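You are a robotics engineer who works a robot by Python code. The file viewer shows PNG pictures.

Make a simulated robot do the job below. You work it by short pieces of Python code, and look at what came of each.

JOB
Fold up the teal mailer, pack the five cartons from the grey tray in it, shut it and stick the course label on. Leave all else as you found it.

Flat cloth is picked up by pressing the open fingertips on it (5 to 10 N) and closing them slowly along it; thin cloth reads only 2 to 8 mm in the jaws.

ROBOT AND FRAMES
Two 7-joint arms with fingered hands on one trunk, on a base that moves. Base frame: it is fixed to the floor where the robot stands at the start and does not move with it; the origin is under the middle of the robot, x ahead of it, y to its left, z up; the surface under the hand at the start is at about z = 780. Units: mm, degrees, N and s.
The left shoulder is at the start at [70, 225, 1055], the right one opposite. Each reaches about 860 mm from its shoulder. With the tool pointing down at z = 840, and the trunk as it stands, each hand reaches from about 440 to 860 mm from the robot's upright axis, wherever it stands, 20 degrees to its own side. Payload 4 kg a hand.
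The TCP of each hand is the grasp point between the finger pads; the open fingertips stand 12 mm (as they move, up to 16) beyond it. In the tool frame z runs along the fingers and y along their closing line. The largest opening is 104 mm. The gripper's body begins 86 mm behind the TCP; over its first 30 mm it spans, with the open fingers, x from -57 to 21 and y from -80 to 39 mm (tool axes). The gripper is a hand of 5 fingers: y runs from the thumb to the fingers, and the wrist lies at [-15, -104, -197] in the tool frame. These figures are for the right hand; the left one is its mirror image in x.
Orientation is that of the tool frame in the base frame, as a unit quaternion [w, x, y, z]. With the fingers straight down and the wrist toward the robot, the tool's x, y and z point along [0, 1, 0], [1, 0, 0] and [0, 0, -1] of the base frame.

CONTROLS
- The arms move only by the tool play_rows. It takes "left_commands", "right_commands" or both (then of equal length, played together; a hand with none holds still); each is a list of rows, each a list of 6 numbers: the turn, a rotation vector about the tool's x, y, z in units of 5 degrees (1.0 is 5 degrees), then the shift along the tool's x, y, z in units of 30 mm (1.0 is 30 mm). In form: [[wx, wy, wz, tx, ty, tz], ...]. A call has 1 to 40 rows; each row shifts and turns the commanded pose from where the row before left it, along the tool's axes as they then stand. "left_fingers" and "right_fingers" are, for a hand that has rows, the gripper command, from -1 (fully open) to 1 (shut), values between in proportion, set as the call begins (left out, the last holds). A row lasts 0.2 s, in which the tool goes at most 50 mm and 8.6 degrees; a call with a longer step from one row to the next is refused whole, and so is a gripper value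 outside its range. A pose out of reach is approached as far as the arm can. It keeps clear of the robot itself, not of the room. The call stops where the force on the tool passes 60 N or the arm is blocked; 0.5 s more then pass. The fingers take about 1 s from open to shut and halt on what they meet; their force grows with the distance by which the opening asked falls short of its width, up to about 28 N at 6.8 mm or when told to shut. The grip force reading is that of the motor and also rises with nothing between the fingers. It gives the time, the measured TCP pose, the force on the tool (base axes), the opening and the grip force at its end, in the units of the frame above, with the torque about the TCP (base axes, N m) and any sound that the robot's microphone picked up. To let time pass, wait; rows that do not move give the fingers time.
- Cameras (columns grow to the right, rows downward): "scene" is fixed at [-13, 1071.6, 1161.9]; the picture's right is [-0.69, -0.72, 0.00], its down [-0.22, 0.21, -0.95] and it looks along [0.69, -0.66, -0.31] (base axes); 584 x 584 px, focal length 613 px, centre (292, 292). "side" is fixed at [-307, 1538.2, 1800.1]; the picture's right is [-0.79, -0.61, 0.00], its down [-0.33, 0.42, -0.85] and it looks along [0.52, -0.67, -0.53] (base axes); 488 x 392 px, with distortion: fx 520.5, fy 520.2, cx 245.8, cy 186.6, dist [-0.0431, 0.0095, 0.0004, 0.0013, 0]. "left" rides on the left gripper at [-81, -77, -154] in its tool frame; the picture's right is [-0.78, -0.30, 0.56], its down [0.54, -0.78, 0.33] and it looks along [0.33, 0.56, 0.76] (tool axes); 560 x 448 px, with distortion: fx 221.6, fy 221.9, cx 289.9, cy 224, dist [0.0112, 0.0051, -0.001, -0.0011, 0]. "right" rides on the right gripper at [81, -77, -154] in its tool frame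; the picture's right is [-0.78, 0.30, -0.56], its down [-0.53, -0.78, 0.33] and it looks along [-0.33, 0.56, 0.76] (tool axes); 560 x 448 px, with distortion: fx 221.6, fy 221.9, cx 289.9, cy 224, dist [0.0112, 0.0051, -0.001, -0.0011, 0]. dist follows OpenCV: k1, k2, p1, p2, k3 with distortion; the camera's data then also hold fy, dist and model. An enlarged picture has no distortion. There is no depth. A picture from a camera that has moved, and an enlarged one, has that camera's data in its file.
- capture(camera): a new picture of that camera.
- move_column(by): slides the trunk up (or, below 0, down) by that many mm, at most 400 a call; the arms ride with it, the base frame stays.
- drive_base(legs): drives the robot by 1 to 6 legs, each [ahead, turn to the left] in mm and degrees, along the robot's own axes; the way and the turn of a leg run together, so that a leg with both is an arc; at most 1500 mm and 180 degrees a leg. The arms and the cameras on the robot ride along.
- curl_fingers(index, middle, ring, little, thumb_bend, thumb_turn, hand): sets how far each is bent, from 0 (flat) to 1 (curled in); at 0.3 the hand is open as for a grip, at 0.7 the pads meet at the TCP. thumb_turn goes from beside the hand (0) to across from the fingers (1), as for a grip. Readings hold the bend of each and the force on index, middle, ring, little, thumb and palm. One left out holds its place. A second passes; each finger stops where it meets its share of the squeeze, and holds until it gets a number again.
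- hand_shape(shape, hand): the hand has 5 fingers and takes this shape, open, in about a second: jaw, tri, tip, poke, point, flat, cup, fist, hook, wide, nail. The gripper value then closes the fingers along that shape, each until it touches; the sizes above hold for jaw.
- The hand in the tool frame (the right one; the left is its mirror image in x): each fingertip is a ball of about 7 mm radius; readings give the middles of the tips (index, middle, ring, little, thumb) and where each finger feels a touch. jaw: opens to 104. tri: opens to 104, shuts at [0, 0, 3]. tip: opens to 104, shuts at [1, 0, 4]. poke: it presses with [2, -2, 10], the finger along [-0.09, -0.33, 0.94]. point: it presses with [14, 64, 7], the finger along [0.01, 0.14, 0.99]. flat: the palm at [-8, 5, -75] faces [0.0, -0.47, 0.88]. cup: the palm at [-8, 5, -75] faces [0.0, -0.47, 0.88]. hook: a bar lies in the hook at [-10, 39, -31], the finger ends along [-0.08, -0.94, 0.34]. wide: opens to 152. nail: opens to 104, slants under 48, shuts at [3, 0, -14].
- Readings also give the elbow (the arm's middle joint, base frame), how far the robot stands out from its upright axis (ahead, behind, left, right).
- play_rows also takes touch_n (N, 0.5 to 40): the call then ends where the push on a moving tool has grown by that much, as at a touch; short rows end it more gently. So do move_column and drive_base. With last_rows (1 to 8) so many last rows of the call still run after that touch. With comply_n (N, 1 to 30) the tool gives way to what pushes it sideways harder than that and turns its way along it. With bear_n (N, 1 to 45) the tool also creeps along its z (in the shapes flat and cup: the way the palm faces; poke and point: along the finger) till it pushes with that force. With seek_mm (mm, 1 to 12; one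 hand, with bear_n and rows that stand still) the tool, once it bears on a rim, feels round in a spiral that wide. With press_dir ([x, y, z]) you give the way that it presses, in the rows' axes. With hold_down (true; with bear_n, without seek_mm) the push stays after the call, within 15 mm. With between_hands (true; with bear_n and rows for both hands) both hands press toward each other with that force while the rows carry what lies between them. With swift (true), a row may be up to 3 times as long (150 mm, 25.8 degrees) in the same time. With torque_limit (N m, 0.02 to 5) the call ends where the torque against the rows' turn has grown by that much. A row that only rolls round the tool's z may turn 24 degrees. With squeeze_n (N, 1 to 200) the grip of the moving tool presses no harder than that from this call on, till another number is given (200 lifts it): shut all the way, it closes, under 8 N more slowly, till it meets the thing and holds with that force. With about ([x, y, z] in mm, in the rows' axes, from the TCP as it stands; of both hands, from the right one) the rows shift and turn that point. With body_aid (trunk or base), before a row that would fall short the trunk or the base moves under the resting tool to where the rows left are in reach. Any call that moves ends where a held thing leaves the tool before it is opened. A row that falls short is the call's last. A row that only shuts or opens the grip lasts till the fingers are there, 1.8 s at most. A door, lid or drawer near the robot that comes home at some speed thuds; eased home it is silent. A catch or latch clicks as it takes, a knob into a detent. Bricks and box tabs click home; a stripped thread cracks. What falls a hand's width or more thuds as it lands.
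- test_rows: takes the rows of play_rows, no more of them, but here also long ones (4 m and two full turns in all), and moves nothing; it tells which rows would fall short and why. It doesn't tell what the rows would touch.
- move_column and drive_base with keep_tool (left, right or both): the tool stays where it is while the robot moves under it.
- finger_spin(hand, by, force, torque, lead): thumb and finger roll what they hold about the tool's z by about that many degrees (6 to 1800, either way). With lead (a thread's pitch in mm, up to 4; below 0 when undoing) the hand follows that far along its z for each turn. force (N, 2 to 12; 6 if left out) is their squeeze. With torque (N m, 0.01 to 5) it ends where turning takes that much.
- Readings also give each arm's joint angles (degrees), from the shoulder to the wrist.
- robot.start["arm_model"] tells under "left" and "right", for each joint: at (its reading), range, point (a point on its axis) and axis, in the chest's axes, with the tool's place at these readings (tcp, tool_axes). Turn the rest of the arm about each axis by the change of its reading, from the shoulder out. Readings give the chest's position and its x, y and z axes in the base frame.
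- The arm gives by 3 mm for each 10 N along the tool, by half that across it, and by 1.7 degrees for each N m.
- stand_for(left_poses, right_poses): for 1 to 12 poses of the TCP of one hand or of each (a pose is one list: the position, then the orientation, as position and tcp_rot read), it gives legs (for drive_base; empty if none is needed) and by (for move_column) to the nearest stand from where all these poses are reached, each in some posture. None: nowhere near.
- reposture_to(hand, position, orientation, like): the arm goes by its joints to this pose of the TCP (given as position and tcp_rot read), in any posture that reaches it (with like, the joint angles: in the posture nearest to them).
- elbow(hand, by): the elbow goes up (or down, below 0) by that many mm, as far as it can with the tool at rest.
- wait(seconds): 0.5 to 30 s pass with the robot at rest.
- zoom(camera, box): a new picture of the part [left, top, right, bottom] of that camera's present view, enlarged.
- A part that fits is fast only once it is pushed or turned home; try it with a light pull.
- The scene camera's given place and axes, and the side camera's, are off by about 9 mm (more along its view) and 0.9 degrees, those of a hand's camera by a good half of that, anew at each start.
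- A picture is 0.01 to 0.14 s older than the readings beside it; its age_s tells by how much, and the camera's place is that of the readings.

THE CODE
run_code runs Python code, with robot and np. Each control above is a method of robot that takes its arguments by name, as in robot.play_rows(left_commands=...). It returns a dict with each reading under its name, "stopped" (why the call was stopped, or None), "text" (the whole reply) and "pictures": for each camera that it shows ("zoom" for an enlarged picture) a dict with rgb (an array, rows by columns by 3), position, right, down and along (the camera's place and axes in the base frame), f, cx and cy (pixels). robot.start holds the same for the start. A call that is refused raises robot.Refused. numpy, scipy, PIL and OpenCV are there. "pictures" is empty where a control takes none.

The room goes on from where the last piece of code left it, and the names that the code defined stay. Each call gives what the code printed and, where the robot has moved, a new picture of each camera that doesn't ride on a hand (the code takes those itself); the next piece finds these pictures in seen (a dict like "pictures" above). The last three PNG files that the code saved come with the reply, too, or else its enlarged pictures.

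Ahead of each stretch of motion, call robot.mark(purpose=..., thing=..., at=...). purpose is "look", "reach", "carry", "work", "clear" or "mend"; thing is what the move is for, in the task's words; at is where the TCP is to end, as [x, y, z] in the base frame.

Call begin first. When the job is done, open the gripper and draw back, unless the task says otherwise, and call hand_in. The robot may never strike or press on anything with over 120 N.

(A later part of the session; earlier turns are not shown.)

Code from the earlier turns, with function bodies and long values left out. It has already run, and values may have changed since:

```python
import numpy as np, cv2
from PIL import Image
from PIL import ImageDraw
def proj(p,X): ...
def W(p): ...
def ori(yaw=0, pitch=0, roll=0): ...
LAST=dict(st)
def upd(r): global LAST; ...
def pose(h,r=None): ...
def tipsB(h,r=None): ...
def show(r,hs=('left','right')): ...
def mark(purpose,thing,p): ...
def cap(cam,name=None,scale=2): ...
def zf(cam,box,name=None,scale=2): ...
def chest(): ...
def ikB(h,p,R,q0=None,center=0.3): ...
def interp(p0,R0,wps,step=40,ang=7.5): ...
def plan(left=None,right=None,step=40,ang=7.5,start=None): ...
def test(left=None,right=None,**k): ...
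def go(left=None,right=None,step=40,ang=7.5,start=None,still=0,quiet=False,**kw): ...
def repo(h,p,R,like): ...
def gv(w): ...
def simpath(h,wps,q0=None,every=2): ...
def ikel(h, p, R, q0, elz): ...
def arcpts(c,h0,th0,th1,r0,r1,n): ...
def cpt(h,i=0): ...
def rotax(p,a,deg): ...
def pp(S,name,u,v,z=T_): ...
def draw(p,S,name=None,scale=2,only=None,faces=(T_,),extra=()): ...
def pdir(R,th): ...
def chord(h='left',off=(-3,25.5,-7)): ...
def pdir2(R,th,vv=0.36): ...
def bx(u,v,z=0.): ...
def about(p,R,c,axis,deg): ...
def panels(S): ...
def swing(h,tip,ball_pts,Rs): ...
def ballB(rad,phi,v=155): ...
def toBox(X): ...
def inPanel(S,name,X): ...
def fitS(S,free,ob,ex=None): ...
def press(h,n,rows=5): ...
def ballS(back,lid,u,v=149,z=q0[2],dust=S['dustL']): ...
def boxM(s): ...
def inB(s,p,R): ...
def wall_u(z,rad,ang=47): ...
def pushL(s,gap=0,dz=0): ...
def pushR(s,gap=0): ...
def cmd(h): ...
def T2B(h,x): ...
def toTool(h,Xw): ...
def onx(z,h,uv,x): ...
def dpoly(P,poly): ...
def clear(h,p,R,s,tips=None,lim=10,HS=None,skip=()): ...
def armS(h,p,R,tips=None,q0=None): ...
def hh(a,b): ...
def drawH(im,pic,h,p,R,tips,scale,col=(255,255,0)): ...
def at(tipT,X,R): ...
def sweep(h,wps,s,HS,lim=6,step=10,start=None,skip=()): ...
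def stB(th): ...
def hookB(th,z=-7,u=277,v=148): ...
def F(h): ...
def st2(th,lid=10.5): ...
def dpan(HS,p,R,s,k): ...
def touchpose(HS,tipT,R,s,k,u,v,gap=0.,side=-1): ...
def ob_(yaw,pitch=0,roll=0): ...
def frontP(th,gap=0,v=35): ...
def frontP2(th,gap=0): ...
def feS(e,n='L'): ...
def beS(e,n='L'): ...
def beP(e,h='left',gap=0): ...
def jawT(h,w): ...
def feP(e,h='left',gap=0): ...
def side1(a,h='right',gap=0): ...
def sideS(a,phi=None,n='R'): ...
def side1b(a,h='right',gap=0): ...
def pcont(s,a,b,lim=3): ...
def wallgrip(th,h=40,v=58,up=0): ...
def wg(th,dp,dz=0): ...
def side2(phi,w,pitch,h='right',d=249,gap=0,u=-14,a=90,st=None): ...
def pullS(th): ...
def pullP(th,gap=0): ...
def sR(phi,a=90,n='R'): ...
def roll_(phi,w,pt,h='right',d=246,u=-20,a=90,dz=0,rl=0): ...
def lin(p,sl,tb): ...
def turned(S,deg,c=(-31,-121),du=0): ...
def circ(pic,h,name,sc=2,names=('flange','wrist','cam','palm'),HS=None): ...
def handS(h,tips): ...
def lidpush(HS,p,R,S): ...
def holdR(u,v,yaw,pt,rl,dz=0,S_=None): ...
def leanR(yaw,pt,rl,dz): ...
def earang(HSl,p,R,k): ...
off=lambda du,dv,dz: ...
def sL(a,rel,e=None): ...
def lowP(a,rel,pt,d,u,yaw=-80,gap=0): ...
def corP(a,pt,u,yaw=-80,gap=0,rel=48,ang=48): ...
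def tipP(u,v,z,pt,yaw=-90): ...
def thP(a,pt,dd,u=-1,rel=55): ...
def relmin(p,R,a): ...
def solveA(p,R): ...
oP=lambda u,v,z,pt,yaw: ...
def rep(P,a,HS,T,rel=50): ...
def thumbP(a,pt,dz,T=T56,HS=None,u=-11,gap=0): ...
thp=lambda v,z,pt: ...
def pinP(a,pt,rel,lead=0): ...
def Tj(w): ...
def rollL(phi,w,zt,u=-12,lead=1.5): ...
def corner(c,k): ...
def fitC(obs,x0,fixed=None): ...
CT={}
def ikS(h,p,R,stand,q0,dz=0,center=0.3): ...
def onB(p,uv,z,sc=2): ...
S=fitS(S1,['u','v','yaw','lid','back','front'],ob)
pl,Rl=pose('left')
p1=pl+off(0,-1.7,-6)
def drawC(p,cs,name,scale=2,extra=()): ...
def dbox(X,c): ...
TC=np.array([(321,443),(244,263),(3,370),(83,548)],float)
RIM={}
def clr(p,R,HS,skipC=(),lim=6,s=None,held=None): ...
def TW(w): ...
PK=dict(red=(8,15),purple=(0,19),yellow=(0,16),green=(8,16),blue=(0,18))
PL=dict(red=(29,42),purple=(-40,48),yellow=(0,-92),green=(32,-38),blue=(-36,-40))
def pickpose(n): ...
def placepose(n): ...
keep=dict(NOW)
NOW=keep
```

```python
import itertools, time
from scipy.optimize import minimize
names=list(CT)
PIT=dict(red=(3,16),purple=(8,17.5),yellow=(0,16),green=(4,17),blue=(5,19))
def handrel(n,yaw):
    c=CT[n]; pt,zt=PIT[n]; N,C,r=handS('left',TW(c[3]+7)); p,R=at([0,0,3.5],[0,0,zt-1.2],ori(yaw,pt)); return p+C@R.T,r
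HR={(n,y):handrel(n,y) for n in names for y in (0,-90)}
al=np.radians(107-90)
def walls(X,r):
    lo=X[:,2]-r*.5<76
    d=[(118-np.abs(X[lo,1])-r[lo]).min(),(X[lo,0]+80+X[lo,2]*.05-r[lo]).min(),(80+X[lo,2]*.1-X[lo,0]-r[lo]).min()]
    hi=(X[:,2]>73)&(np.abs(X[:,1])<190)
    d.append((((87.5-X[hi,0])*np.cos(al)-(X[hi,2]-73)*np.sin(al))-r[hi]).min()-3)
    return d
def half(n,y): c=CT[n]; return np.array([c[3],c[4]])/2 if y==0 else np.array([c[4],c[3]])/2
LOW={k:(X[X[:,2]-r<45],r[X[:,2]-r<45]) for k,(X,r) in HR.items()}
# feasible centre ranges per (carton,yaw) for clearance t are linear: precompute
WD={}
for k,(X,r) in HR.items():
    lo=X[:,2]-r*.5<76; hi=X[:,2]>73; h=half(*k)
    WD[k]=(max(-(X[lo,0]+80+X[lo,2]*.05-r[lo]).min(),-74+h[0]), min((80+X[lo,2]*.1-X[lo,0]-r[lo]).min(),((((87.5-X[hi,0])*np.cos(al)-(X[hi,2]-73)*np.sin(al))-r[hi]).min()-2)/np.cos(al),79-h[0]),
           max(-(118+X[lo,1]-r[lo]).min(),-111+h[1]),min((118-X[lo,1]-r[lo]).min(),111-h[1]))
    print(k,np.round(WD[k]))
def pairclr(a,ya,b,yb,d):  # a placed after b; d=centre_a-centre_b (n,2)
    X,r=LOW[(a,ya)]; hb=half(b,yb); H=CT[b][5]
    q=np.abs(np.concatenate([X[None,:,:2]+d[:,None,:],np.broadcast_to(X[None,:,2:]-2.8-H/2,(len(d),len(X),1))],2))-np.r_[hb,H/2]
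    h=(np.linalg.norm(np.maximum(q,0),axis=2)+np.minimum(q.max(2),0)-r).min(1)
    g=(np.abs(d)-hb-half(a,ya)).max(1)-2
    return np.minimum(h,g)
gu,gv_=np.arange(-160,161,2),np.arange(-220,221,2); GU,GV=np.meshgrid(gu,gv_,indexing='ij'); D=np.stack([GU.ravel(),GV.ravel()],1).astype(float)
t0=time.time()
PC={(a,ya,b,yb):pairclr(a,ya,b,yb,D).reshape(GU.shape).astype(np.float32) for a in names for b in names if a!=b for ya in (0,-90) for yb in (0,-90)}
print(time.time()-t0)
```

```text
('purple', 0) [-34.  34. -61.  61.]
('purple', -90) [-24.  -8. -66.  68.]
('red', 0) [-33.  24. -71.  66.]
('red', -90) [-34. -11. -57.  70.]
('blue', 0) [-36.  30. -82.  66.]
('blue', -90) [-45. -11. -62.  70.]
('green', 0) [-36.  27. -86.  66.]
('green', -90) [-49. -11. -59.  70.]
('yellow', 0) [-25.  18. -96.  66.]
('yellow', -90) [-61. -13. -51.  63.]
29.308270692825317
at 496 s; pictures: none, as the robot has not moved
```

```python
rng=np.random.default_rng(1)
YS=(0,-90)
TAB=np.zeros((5,2,5,2)+GU.shape,np.float32)
for (a,ya,b,yb),t in PC.items(): TAB[names.index(a),YS.index(ya),names.index(b),YS.index(yb)]=t
RG=np.array([[WD[(n,y)] for y in YS] for n in names])
def score(P,Y,O):
    n=len(P); out=[]
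    for i in range(5):
        g=RG[i,Y[:,i]]; out+=[P[:,i,0]-g[:,0],g[:,1]-P[:,i,0],P[:,i,1]-g[:,2],g[:,3]-P[:,i,1]]
        for j in range(i):
            f=O[:,i]>O[:,j]; a=np.where(f,i,j); b=np.where(f,j,i); k=np.arange(n); d=P[k,a]-P[k,b]
            iu=np.clip(np.round((d[:,0]+160)/2).astype(int),0,160); iv=np.clip(np.round((d[:,1]+220)/2).astype(int),0,220)
            out.append(TAB[a,Y[k,a],b,Y[k,b],iu,iv])
    o=np.array(out); return -np.log(np.exp(-np.clip(o,-60,40)/1.5).sum(0))*1.5,o.min(0)
n=12000; P=rng.uniform([-55,-90],[30,65],(n,5,2)); Y=rng.integers(0,2,(n,5)); O=rng.random((n,5)); s,m=score(P,Y,O)
t0=time.time()
for it in range(1100):
    sg=25*(1-it/1100)**2+1.2
    P2=P+rng.normal(0,sg,P.shape)*(rng.random((n,5,1))<.3); Y2=np.where(rng.random((n,5))<.03,1-Y,Y); O2=np.where(rng.random((n,5))<.08,rng.random((n,5)),O)
    s2,m2=score(P2,Y2,O2); k=s2>s; P[k],Y[k],O[k],s[k],m[k]=P2[k],Y2[k],O2[k],s2[k],m2[k]
    if time.time()-t0>40: print('it',it); break
seen_=set()
for i in np.argsort(-s)[:400]:
    key=tuple(Y[i])+tuple((P[i,:,1]>0)*1)
    if key in seen_: continue
    seen_.add(key); print(round(m[i],1),[(names[j],YS[Y[i,j]],tuple(int(x) for x in P[i,j].round())) for j in np.argsort(O[i])])
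    if len(seen_)>12: break
```

```text
it 645
3.1 [('green', 0, (19, -42)), ('blue', -90, (-42, -43)), ('yellow', 0, (9, -89)), ('purple', 0, (31, 51)), ('red', -90, (-31, 58))]
2.1 [('yellow', -90, (-54, 58)), ('blue', 0, (-32, -73)), ('green', 0, (-19, -13)), ('purple', 0, (31, -51)), ('red', 0, (16, 58))]
1.9 [('purple', 0, (31, 47)), ('green', -90, (-45, -37)), ('red', -90, (-33, 53)), ('yellow', 0, (-1, -93)), ('blue', 0, (25, -41))]
2.3 [('green', -90, (-46, 63)), ('purple', 0, (30, -55)), ('red', -90, (-31, -34)), ('yellow', 0, (-2, 15)), ('blue', 0, (23, 61))]
1.9 [('red', -90, (-31, 66)), ('green', 0, (-15, -13)), ('purple', 0, (30, 26)), ('yellow', -90, (-58, -29)), ('blue', 0, (12, -74))]
2.7 [('purple', 0, (31, 58)), ('blue', -90, (-41, 59)), ('red', 0, (17, -35)), ('green', -90, (-46, -44)), ('yellow', 0, (11, -93))]
1.9 [('blue', -90, (-41, 64)), ('green', 0, (-17, 11)), ('yellow', -90, (-59, -39)), ('purple', 0, (30, 56)), ('red', 0, (18, -66))]
2.2 [('yellow', -90, (-51, 59)), ('blue', -90, (-43, -59)), ('green', 0, (-22, -9)), ('red', 0, (15, 62)), ('purple', 0, (31, -54))]
1.3 [('purple', 0, (28, -19)), ('green', 0, (22, 60)), ('blue', -90, (-39, 35)), ('red', -90, (-33, -40)), ('yellow', 0, (14, -93))]
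1.5 [('blue', -90, (-40, -22)), ('green', 0, (-33, -74)), ('red', -90, (-21, 67)), ('yellow', 0, (4, 22)), ('purple', 0, (33, -57))]
1.9 [('purple', 0, (32, 29)), ('red', -90, (-29, 66)), ('yellow', -90, (-58, -26)), ('green', -90, (-15, -10)), ('blue', 0, (-5, -76))]
1.8 [('green', 0, (24, -11)), ('purple', -90, (-16, -58)), ('red', 0, (20, 64)), ('blue', -90, (-43, 28)), ('yellow', 0, (5, -93))]
0.9 [('purple', 0, (33, -42)), ('yellow', -90, (-56, 54)), ('green', -90, (-23, -14)), ('blue', 0, (-34, -76)), ('red', 0, (12, 60))]
at 496 s; pictures: none, as the robot has not moved
```

```python
PL=dict(green=(0,19,-42),blue=(-90,-42,-43),yellow=(0,9,-89),purple=(0,31,51),red=(-90,-31,58))
def pickpose(n,dx=0):
    c=NOW[n]; pt,zt=PIT[n]; R=ori(c[2],pt); t=np.radians(c[2]); return at([0,0,3.5],[c[0]+dx*np.cos(t),c[1]+dx*np.sin(t),zt],R)
def placepose(n):
    pt,zt=PIT[n]; y,u,v=PL[n]; return at([0,0,3.5],bx(u,v,zt-1.2),ob_(y,pt))
keep=dict(NOW)
for n in PL:
    c=CT[n]; p,R=pickpose(n); q,e,a,pts=ikB('left',p,R)
    print(n,'pick',np.round(q),round(e,1),'el',pts[3].round(),clr(p,R,handS('left',TW(c[3]+14)),lim=6))
    p,R=placepose(n); NOW[n]=np.r_[bx(*PL[n][1:])[:2],S['yaw']+PL[n][0],c[3:6],2.8]; q,e,a,pts=ikB('left',p,R)
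    print('   place',np.round(q),round(e,1),'el',pts[3].round(),clr(p,R,handS('left',TW(c[3]+7)),skipC=(n,),lim=6))
NOW=keep
def sw(wps,HS,start,lim=6,skipC=(),step=6):
    worst={}; ps=interp(*start,[w[:2] for w in wps],step,4)
    for i,(p,R) in enumerate(ps):
        for k,v in clr(p,R,HS,skipC,lim).items():
            if v<worst.get(k,(99,))[0]: worst[k]=(v,f'{i+1}/{len(ps)}')
    print('sweep',dict(sorted(worst.items(),key=lambda x:x[1][0])))
cl=cmd('left'); pl,Rl=pose('left'); print(cl[0],pl)
st=(cl[0],Rl)
pg,Rg=pickpose('green',1)
WL=[(pl+[-2,8,18],Rl,25),(np.array([85,270,110.]),ori(-58,2)),(pg+[0,-8,62],ori(-27,4)),(pg+[0,0,36],Rg,25)]
sw(WL,handS('left',TW(64)),(pl,Rl)); test(WL,start={'left':st})
```

```text
green pick [ 37.  70. -46.  95.  78. -44.  -8.] 0.0 el [-326.  539.  244.] {'tT>rim2': 2.1, 'tT>trayfloor': 2.8, 't2>rim2': 5.4, 't2>green': 5.9}
   place [ 58.   7. -68.  81.  18. -83.  67.] 0.0 el [-128.  261.  168.] {'tT>base': 2.9, 'tT>table': 5.7}
blue pick [ 40.  64. -40.  74.  91. -50. -32.] 0.0 el [-303.  527.  229.] {'tT>trayfloor': 4.3}
   place [ 59.  18. -63.  76.  85. -64. -43.] 0.0 el [-133.  320.  182.] {'tT>base': 4.6, 'rT>green': 4.7}
yellow pick [ 55.  49. -53.  74.  72. -55. -10.] 0.0 el [-219.  473.  215.] {'rT>purple': -5.3, 'r3>purple': -4.8, 'r2>purple': 2.8, 't2>yellow': 3.6, 'mT>trayfloor': 4.2, 'iT>trayfloor': 5.0, 'tT>trayfloor': 5.0, 'lT>purple': 5.7}
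   place [ 62.   0. -73.  73.  24. -83.  70.] 0.0 el [-115.  219.  191.] {'mT>base': 4.1, 'iT>base': 4.8, 'tT>base': 4.8, 'rT>green': 5.3}
purple pick [ 62.  34. -43.  37.  81. -52. -42.] 0.0 el [-158.  411.  220.] {'mT>rim0': -2.3, 'iT>rim0': -1.8, 'tT>trayfloor': 1.4, 'rT>rim0': 1.6, 'm3>rim0': 2.8, 'i3>rim0': 4.2, 'tT>table': 5.4}
   place [ 51.  21. -61.  93.  14. -80.  61.] 0.0 el [-161.  335.  147.] {'tT>base': 1.8, 'm1>back': 3.2, 'm2>back': 3.2, 'tT>table': 4.6}
red pick [ 54.  49. -45.  58.  82. -55. -31.] 0.0 el [-222.  476.  216.] {'tT>trayfloor': 2.4, 't2>red': 5.5}
   place [ 57.  29. -60.  79.  90. -69. -50.] 0.0 el [-157.  382.  186.] {'tT>base': 2.5, 'tT>table': 5.3, 'mT>base': 5.8}
[ 98.6 165.9  69.8] [ 98.3 163.1  84.9]
sweep {}
rows 13 every row is in reach
left fingertips at the last pose, as now bent (base frame): [[640.0, 907.0, 839.0], [643.0, 924.0, 840.0], [649.0, 939.0, 843.0], [655.0, 954.0, 856.0], [595.0, 928.0, 838.0]]
at 496 s; pictures: scene, side
```

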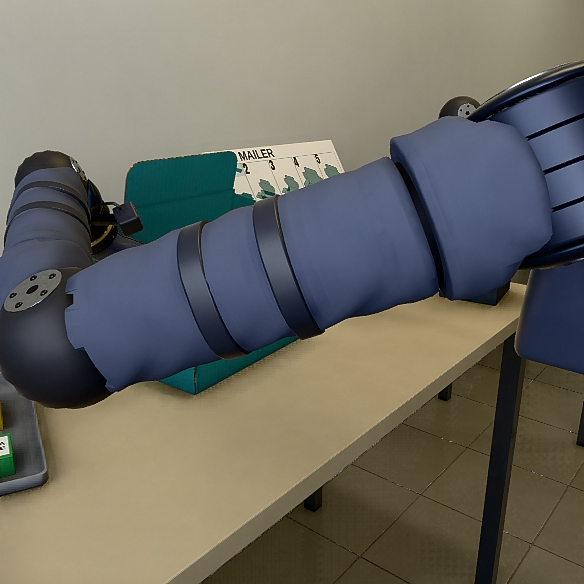

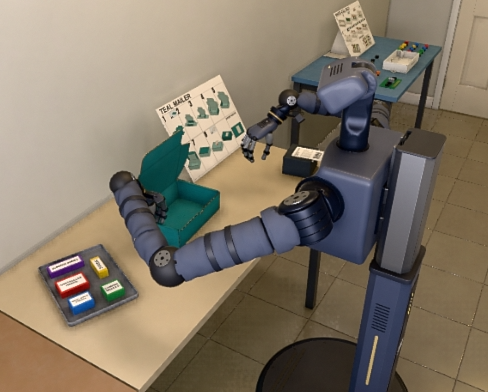

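```python
WL=[(pl+[-2,6,18],Rl,25),(np.array([85,270,110.]),ori(-58,2)),(pg+[0,-10,68],ori(-27,4)),(pg+[0,0,52],Rg,25)]
mark('reach','green carton',pg)
r=go(WL,start={'left':st})
pl_=cap('left'); drawC(pl_,NOW.values(),'b.png',extra=[np.r_[x,16] for x in TC])
z=zf('left',[200,90,400,280]); drawC(z,NOW.values(),'c.png',extra=[np.r_[x,16] for x in TC])
print(pg)
```

```text
t 498.8 stopped: None | stand [-475.4   11.     0.6] cz 1116.4
  left p [ 73.9 396.7  78.5] ypr [-24.1   2.1   0.7] F [ 1.4 -0.2  0. ] w 34.3 ff [0.0, 0.0, 0.1, 0.1, 0.1, 0.1] q [ 45.  72. -46.  99.  80. -52.  -4.] el [-321.  544.  268.]
  > left joints allow a turn about the tool's z of: [160.0, -170.0]
[ 74.3 395.9  20.5]
at 499 s; pictures: scene, side, b.png, c.png
```

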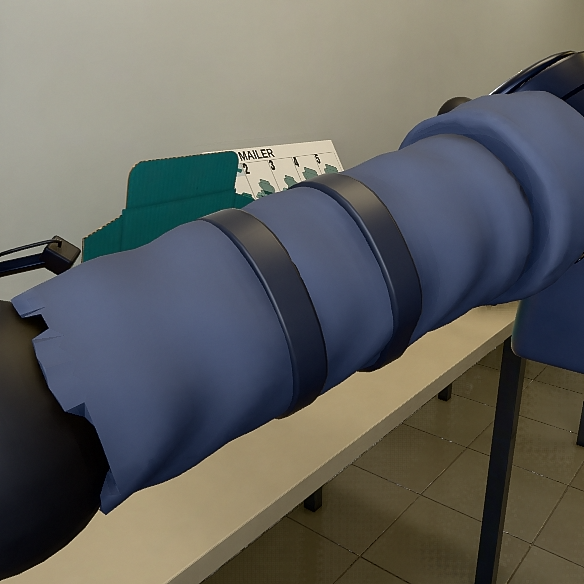

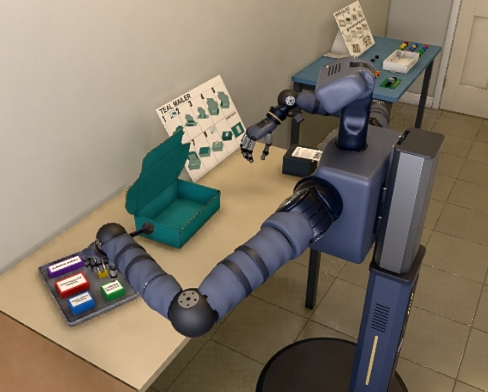

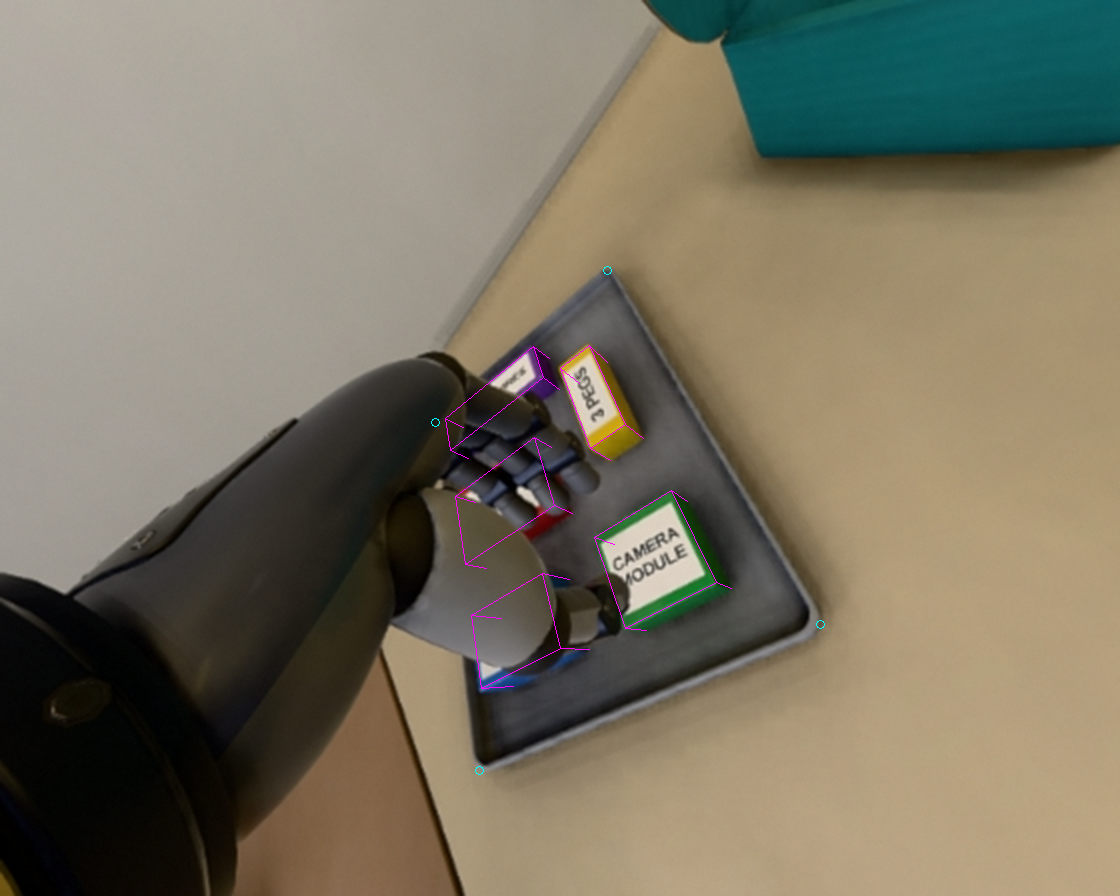

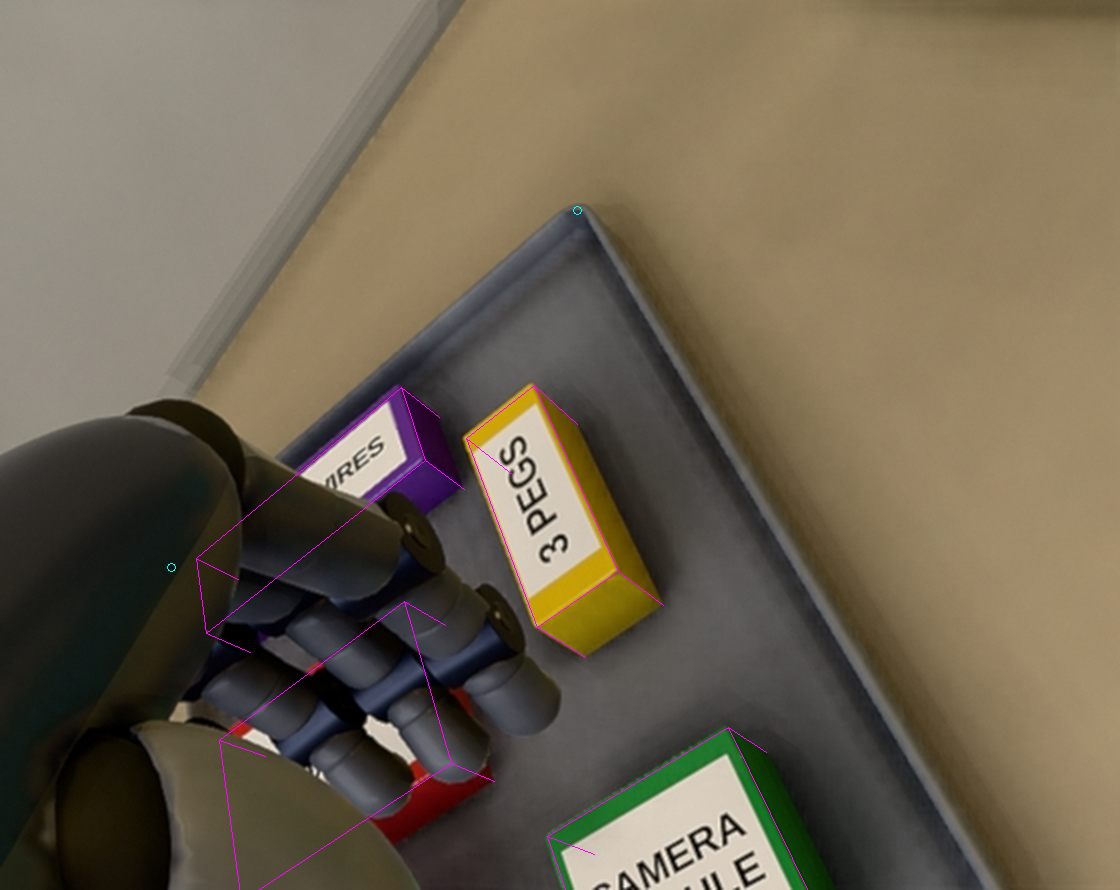

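```python
def toC(X,c):
    t=np.radians(c[2]); d=X-np.r_[c[:2],0]; return np.array([d[0]*np.cos(t)+d[1]*np.sin(t),-d[0]*np.sin(t)+d[1]*np.cos(t),d[2]])
z3=zf('left',[290,280,420,390],'b.png'); z4=zf('left',[230,130,320,210],'c.png')
for zz in (14,16,18):
    print(zz,[toC(onB(pl_,uv,zz),CT['green']).round(1) for uv in [(690,684),(760,653)]],[toC(onB(z,uv,zz),CT['purple']).round(1) for uv in [(330,412),(480,283)]])
print(cmd('left')[0],pose('left')[0])
```

```text
14 [array([-55. ,   9.4,  14. ]), array([-54.5, -25.3,  14. ])] [array([ 45.7, -14. ,  14. ]), array([ 46.5, -84.7,  14. ])]
16 [array([-55.2,   8.5,  16. ]), array([-54.7, -25.8,  16. ])] [array([ 43. , -15.3,  16. ]), array([ 43.7, -85.3,  16. ])]
18 [array([-55.4,   7.7,  18. ]), array([-54.9, -26.3,  18. ])] [array([ 40.2, -16.7,  18. ]), array([ 41., -86.,  18.])]
[ 73.5 395.9  78.4] [ 73.9 396.7  78.5]
at 499 s; pictures: scene, side, b.png, c.png
```

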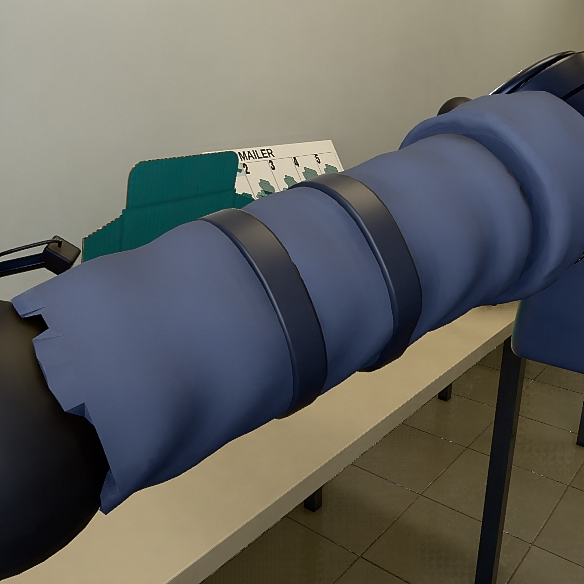

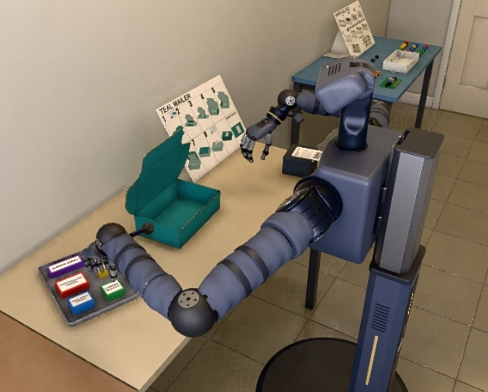

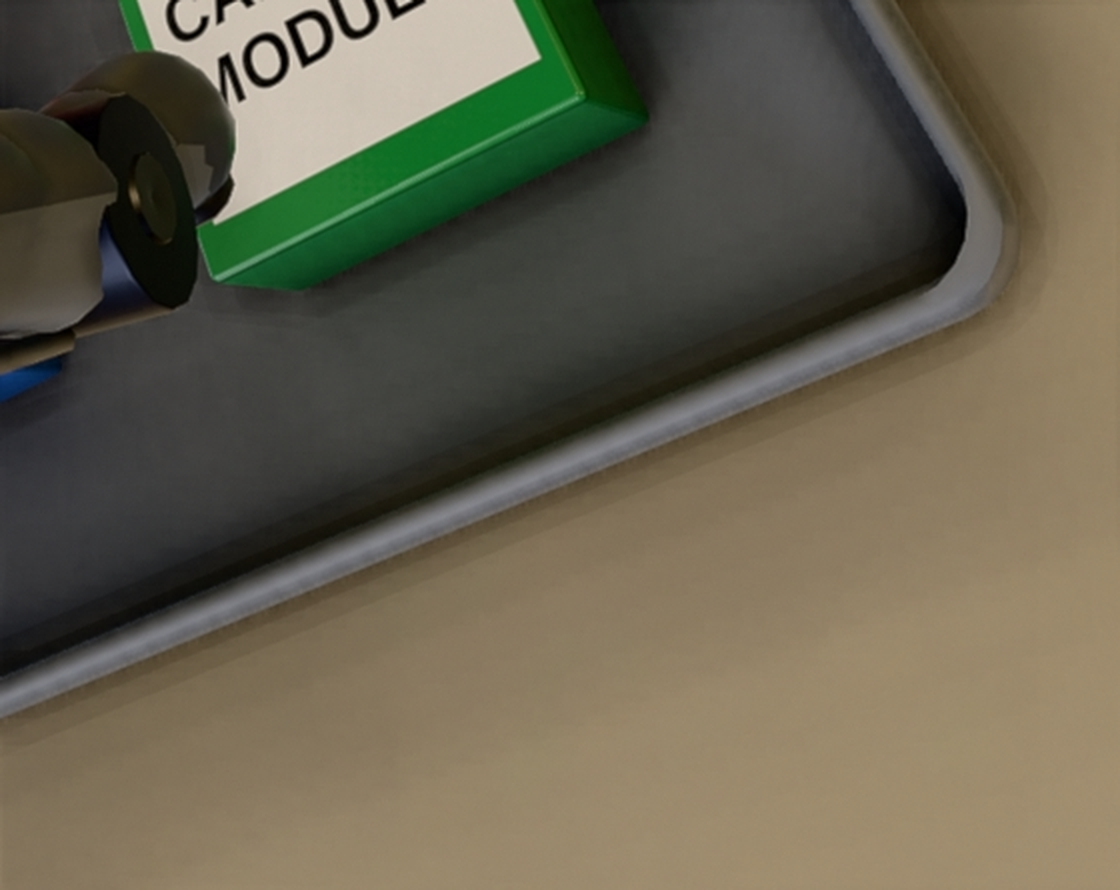

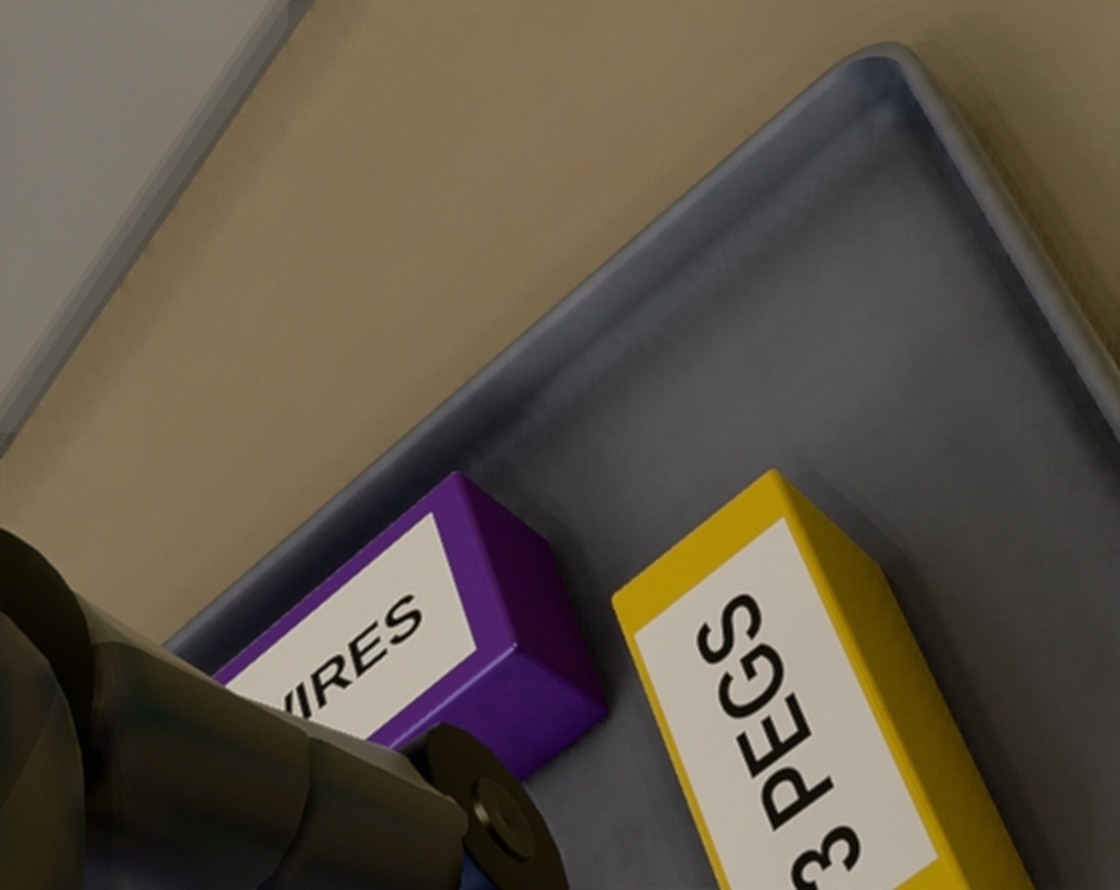

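```python
mark('reach','green carton',pg)
r=go([(pg+[0,0,22],Rg,14),(pg,Rg,11)],left_fingers=gv(65))
print([toC(x,CT['green']).round(1) for x in tipsB('left')])
if abs(LAST['left_wrist_force'][2])<2.5 and r['stopped'] is None:
    r=upd(robot.play_rows(left_commands=[[0]*6],left_fingers=1,squeeze_n=10)); show(r,['left'])
    print([toC(x,CT['green']).round(1) for x in tipsB('left')])
z=zf('left',[200,150,400,340]); drawC(z,NOW.values(),'c.png')
```

```text
t 500.1 stopped: None | stand [-475.4   11.     0.6] cz 1116.4
  left p [ 73.8 394.4  20.9] ypr [-24.    4.4  -0. ] F [-0.3 -0.5 -0.3] w 65.4 ff [0.0, 0.1, 0.1, 0.1, 0.1, 0.0] q [ 38.  71. -48.  96.  79. -42.  -7.] el [-324.  541.  248.]
  > left joints allow a turn about the tool's z of: [160.0, -170.0]
[array([39.5, -6.8, 19.3]), array([41. ,  9.5, 19.7]), array([41. , 25.5, 23.2]), array([41.8, 39.9, 36.1]), array([-39.9,  -2.1,  14. ])]
t 501.4 stopped: None | stand [-475.4   11.     0.6] cz 1116.4
  left p [ 73.6 394.4  21.2] ypr [-24.    4.3  -0. ] F [ 0.1  0.4 -0.5] w 45.9 ff [2.0, 1.4, 1.2, 0.0, 4.6, 0.1] q [ 38.  71. -48.  96.  79. -42.  -7.] el [-324.  541.  248.]
  > left_mean force: [-0.08, -0.18, 0.03]
  > left_touch: [[-6.7, 22.6, 3.4], [11.5, 21.4, 2.8], [26.1, 21.6, 0.2], -, [0.0, -27.0, 3.0]]
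  > right_mean force: [-0.02, 0.0, -0.04]
  > left joints allow a turn about the tool's z of: [160.0, -170.0]
[array([28.6, -8.2, 18.9]), array([28.4,  9.6, 19.1]), array([28.6, 25.9, 23.6]), array([25.7, 40.9, 34.9]), array([-32. ,  -1.8,  15.7])]
at 501 s; pictures: scene, side, c.png
```

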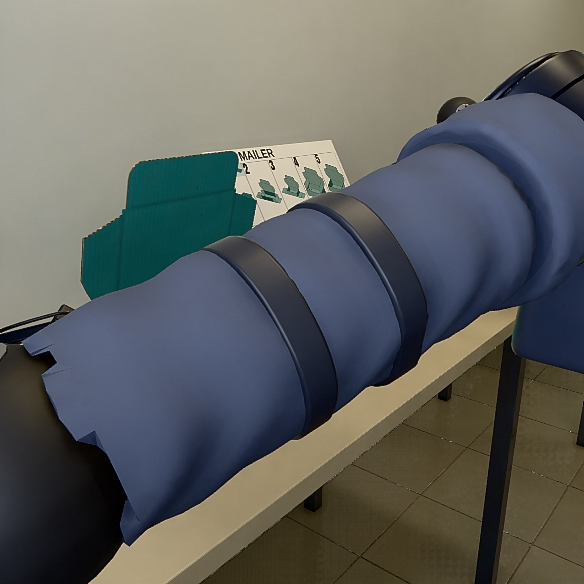

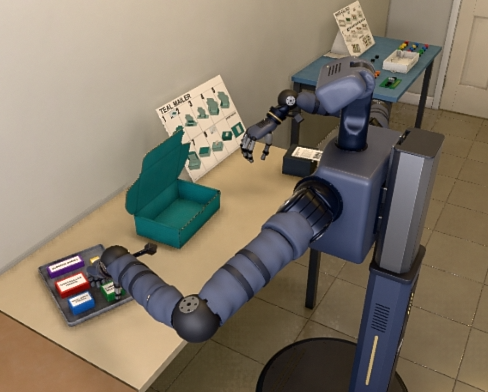

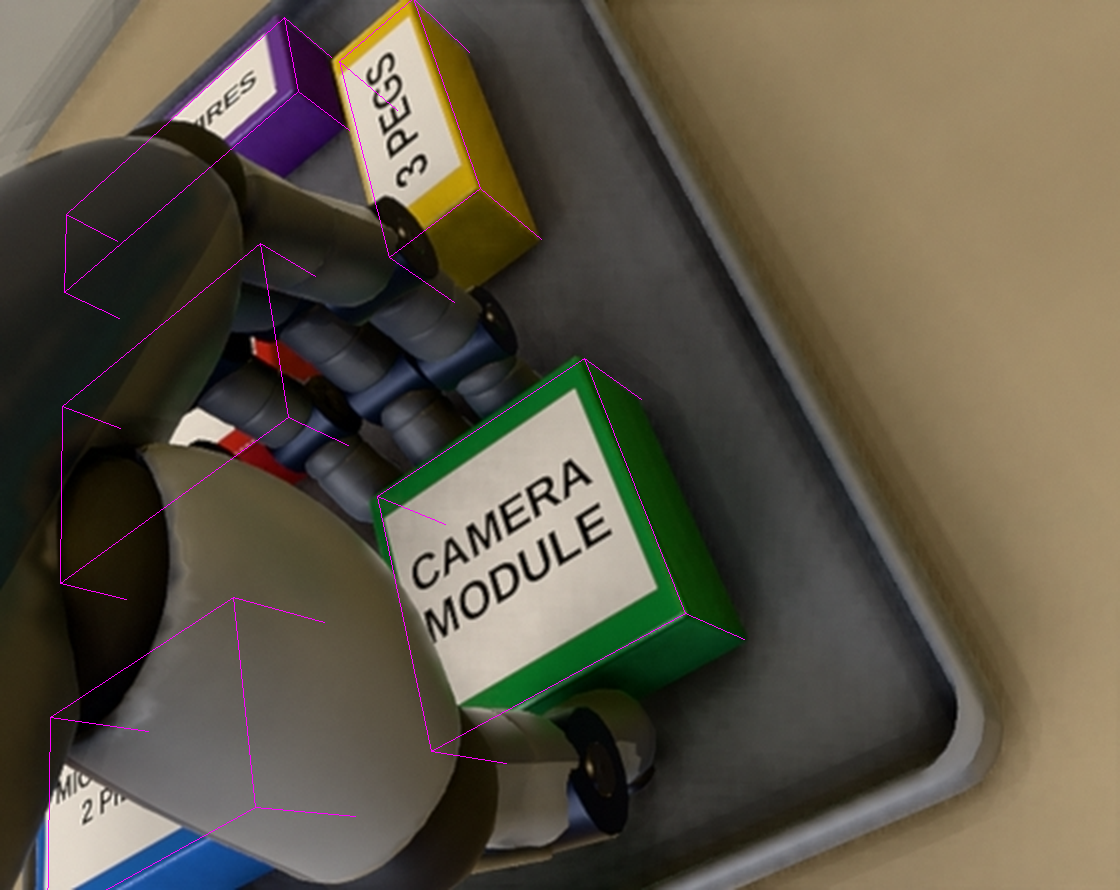

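```python
def heldHS(n):
    N,C,r=handS('left',LAST['left_fingertips']); p,R=pose('left'); c=NOW[n]
    X=np.array([corner(c,a+b+t) for a in 'FN' for b in 'LR' for t in 'tb']); 
    E=np.concatenate([np.linspace(X[i],X[j],7) for i,j in ((1,3),(1,5),(3,7),(5,7),(0,2),(0,4),(2,6),(4,6))])
    return N+['C']*len(E),np.r_[C,(E-p)@R],np.r_[r,np.zeros(len(E))]
def carry(n,mid,hover=9):
    p,R=pose('left'); pp_,Rp=placepose(n); pp_=pp_+[0,0,p[2]-pickpose(n)[0][2]]
    return [(p+[0,0,24],R,12)]+mid+[(pp_+[0,0,hover+22],Rp,20),(pp_+[0,0,hover],Rp,11)],(pp_,Rp)
WL,PPG=carry('green',[(np.array([75,372,80.]),ori(-22,4),35),(np.array([88,280,112.]),ori(-14,4)),(bx(-2,120,114),ob_(-6,4)),(bx(6,5,106),ob_(0,4)),(bx(16,-34,80),ob_(0,4),30)])
sw(WL[1:],heldHS('green'),WL[0][:2],lim=10,skipC=('green',)); test(WL); print(PPG[0])
```

```text
sweep {'m1>lid': (5.8, '76/86'), 'm2>lid': (5.8, '76/86'), 'r1>lid': (6.9, '76/86'), 'r2>lid': (6.9, '76/86'), 'C>base': (9.7, '86/86')}
rows 20 every row is in reach
left fingertips at the last pose, as now bent (base frame): [[764.0, 518.0, 806.0], [761.0, 535.0, 806.0], [758.0, 550.0, 810.0], [752.0, 564.0, 822.0], [704.0, 512.0, 803.0]]
[138.4 -17.   20. ]
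at 501 s; pictures: scene, side
```

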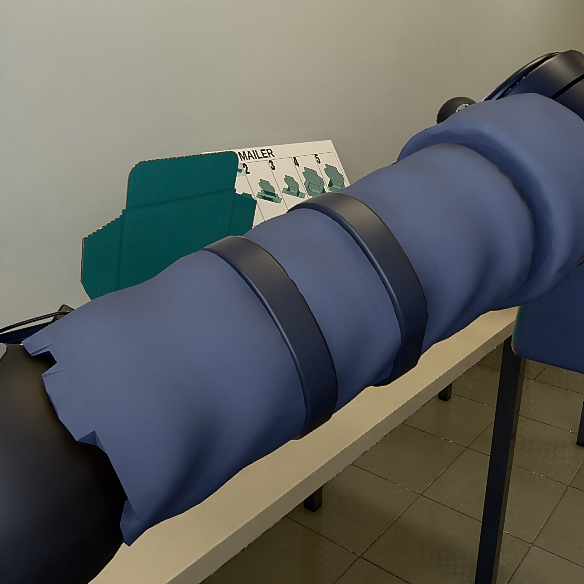

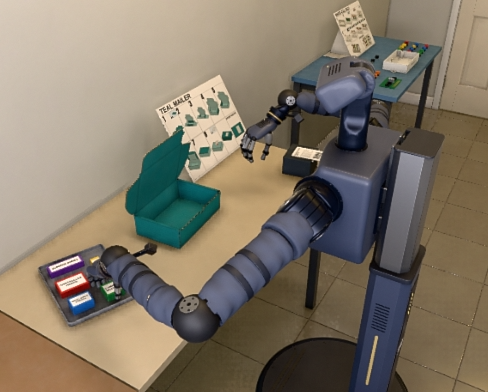

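```python
ps_=zf('side',[110,120,240,260]); draw(ps_,S,'a.png',only=['base','front','back','lid','tuck','dustL','dustR','stL','stR'])
pr_=zf('right',[210,0,450,230]); draw(pr_,S,'c.png',only=['base','front','back','lid','tuck','dustL','dustR','stL','stR'])
```

```text
at 501 s; pictures: a.png, c.png
```

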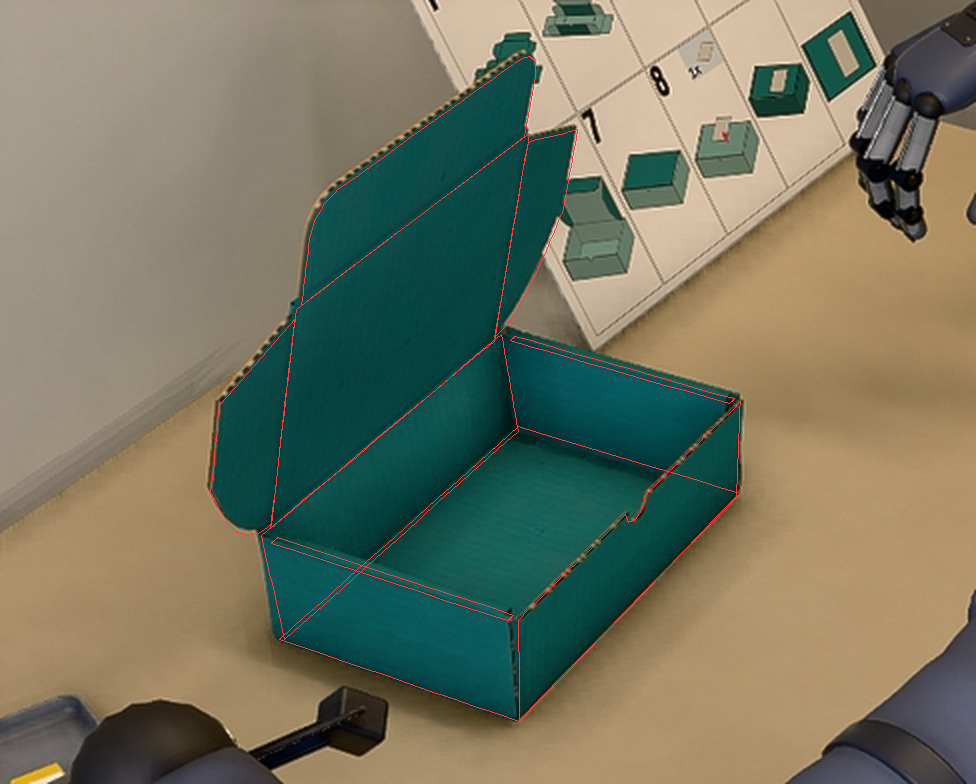

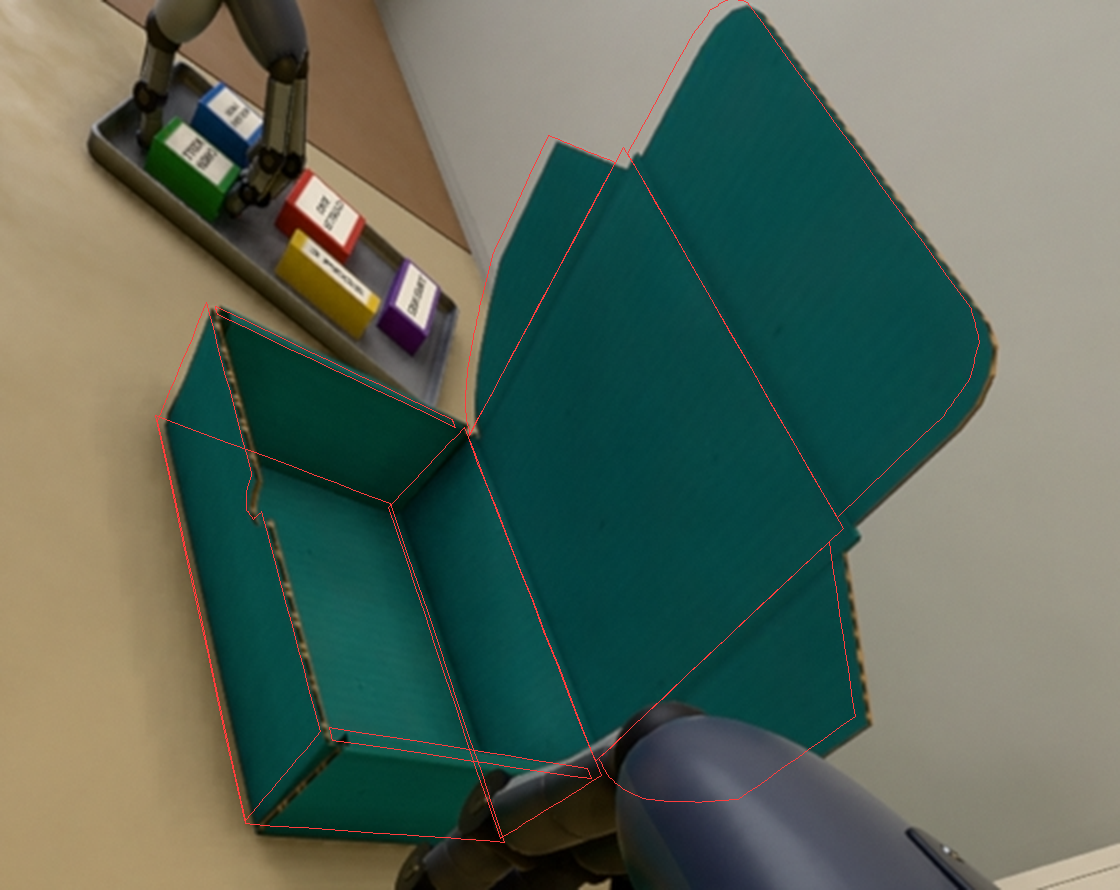

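```python
obS=[(ps_,2,(519,720),'base',-82.7,127,0),(ps_,2,(740,492),'base',-82.7,-127,0),(ps_,2,(279,638),'base',82.7,127,0),(ps_,2,(577,125),'dustR',283,-176.5),(ps_,2,(218,403),'dustL',283,176.5),(ps_,2,(293,303),'lid',311.5,114.5),(ps_,2,(741,400),'front',-152.5,-123)]
obR=[(pr_,2,(258,831),'base',-82.7,-127,0),(pr_,2,(166,420),'base',-82.7,127,0),(pr_,2,(335,744),'front',-152.5,-123),(pr_,2,(214,309),'front',-152.5,123),(pr_,2,(859,538),'lid',311.5,-114.5),(pr_,2,(638,153),'lid',311.5,114.5),(pr_,2,(869,724),'dustR',283,-176.5),(pr_,2,(558,141),'dustL',283,176.5)]
a=fitS(S,['u','v','yaw','lid'],obS); b=fitS(S,['u','v','yaw','lid'],obR); c=fitS(S,['u','v','yaw','lid'],obS+obR)
```

```text
{'u': 120.16, 'v': 20.04, 'yaw': 3.5, 'lid': 18.93} res [1.3 1.7 1.2 0.5 1.6 0.8 1.6] []
{'u': 123.7, 'v': 23.03, 'yaw': 4.07, 'lid': 18.39} res [1.7 3.1 2.4 1.7 0.8 1.4 1.2 0.9] []
{'u': 121.41, 'v': 20.27, 'yaw': 3.61, 'lid': 19.01} res [1.3 0.4 2.2 1.7 1.7 0.3 2.8 4.5 4.4 1.6 1.3 1.5 2.3 1.2 1.4] []
at 501 s; pictures: none, as the robot has not moved
```

```python
S={**c,'u':120.7,'v':20.6}
WL,PPG=carry('green',[(np.array([75,372,80.]),ori(-22,4),35),(np.array([88,280,112.]),ori(-14,4)),(bx(-2,120,114),ob_(-6,4)),(bx(4,5,106),ob_(0,4)),(bx(14,-34,80),ob_(0,4),30)])
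mark('carry','green carton',PPG[0])
r=go(WL); print(toBox(pose('left')[0]))
pl_=cap('left'); draw(pl_,S,'b.png',only=['base','front','back','lid','inR','inL']); ps_=zf('side',[110,120,240,260],'a.png')
```

```text
t 505.8 stopped: None | stand [-475.4   11.     0.6] cz 1115.9
  left p [142.9 -19.2  28. ] ypr [ 3.4  4.  -0.1] F [ 0.3  0.3 -0.6] w 43.5 ff [4.7, 3.2, 1.5, 0.0, 9.4, 0.0] q [ 59.   7. -69.  82.  19. -84.  67.] el [-122.  258.  171.]
  > left_touch: [[-5.7, 23.7, 3.9], [10.4, 23.3, 2.9], [25.3, 23.7, -0.1], -, [0.8, -26.5, 3.0]]
  > left joints allow a turn about the tool's z of: [120.0, -60.0]
[ 19.6 -41.1  28. ]
at 506 s; pictures: scene, side, b.png, a.png
```

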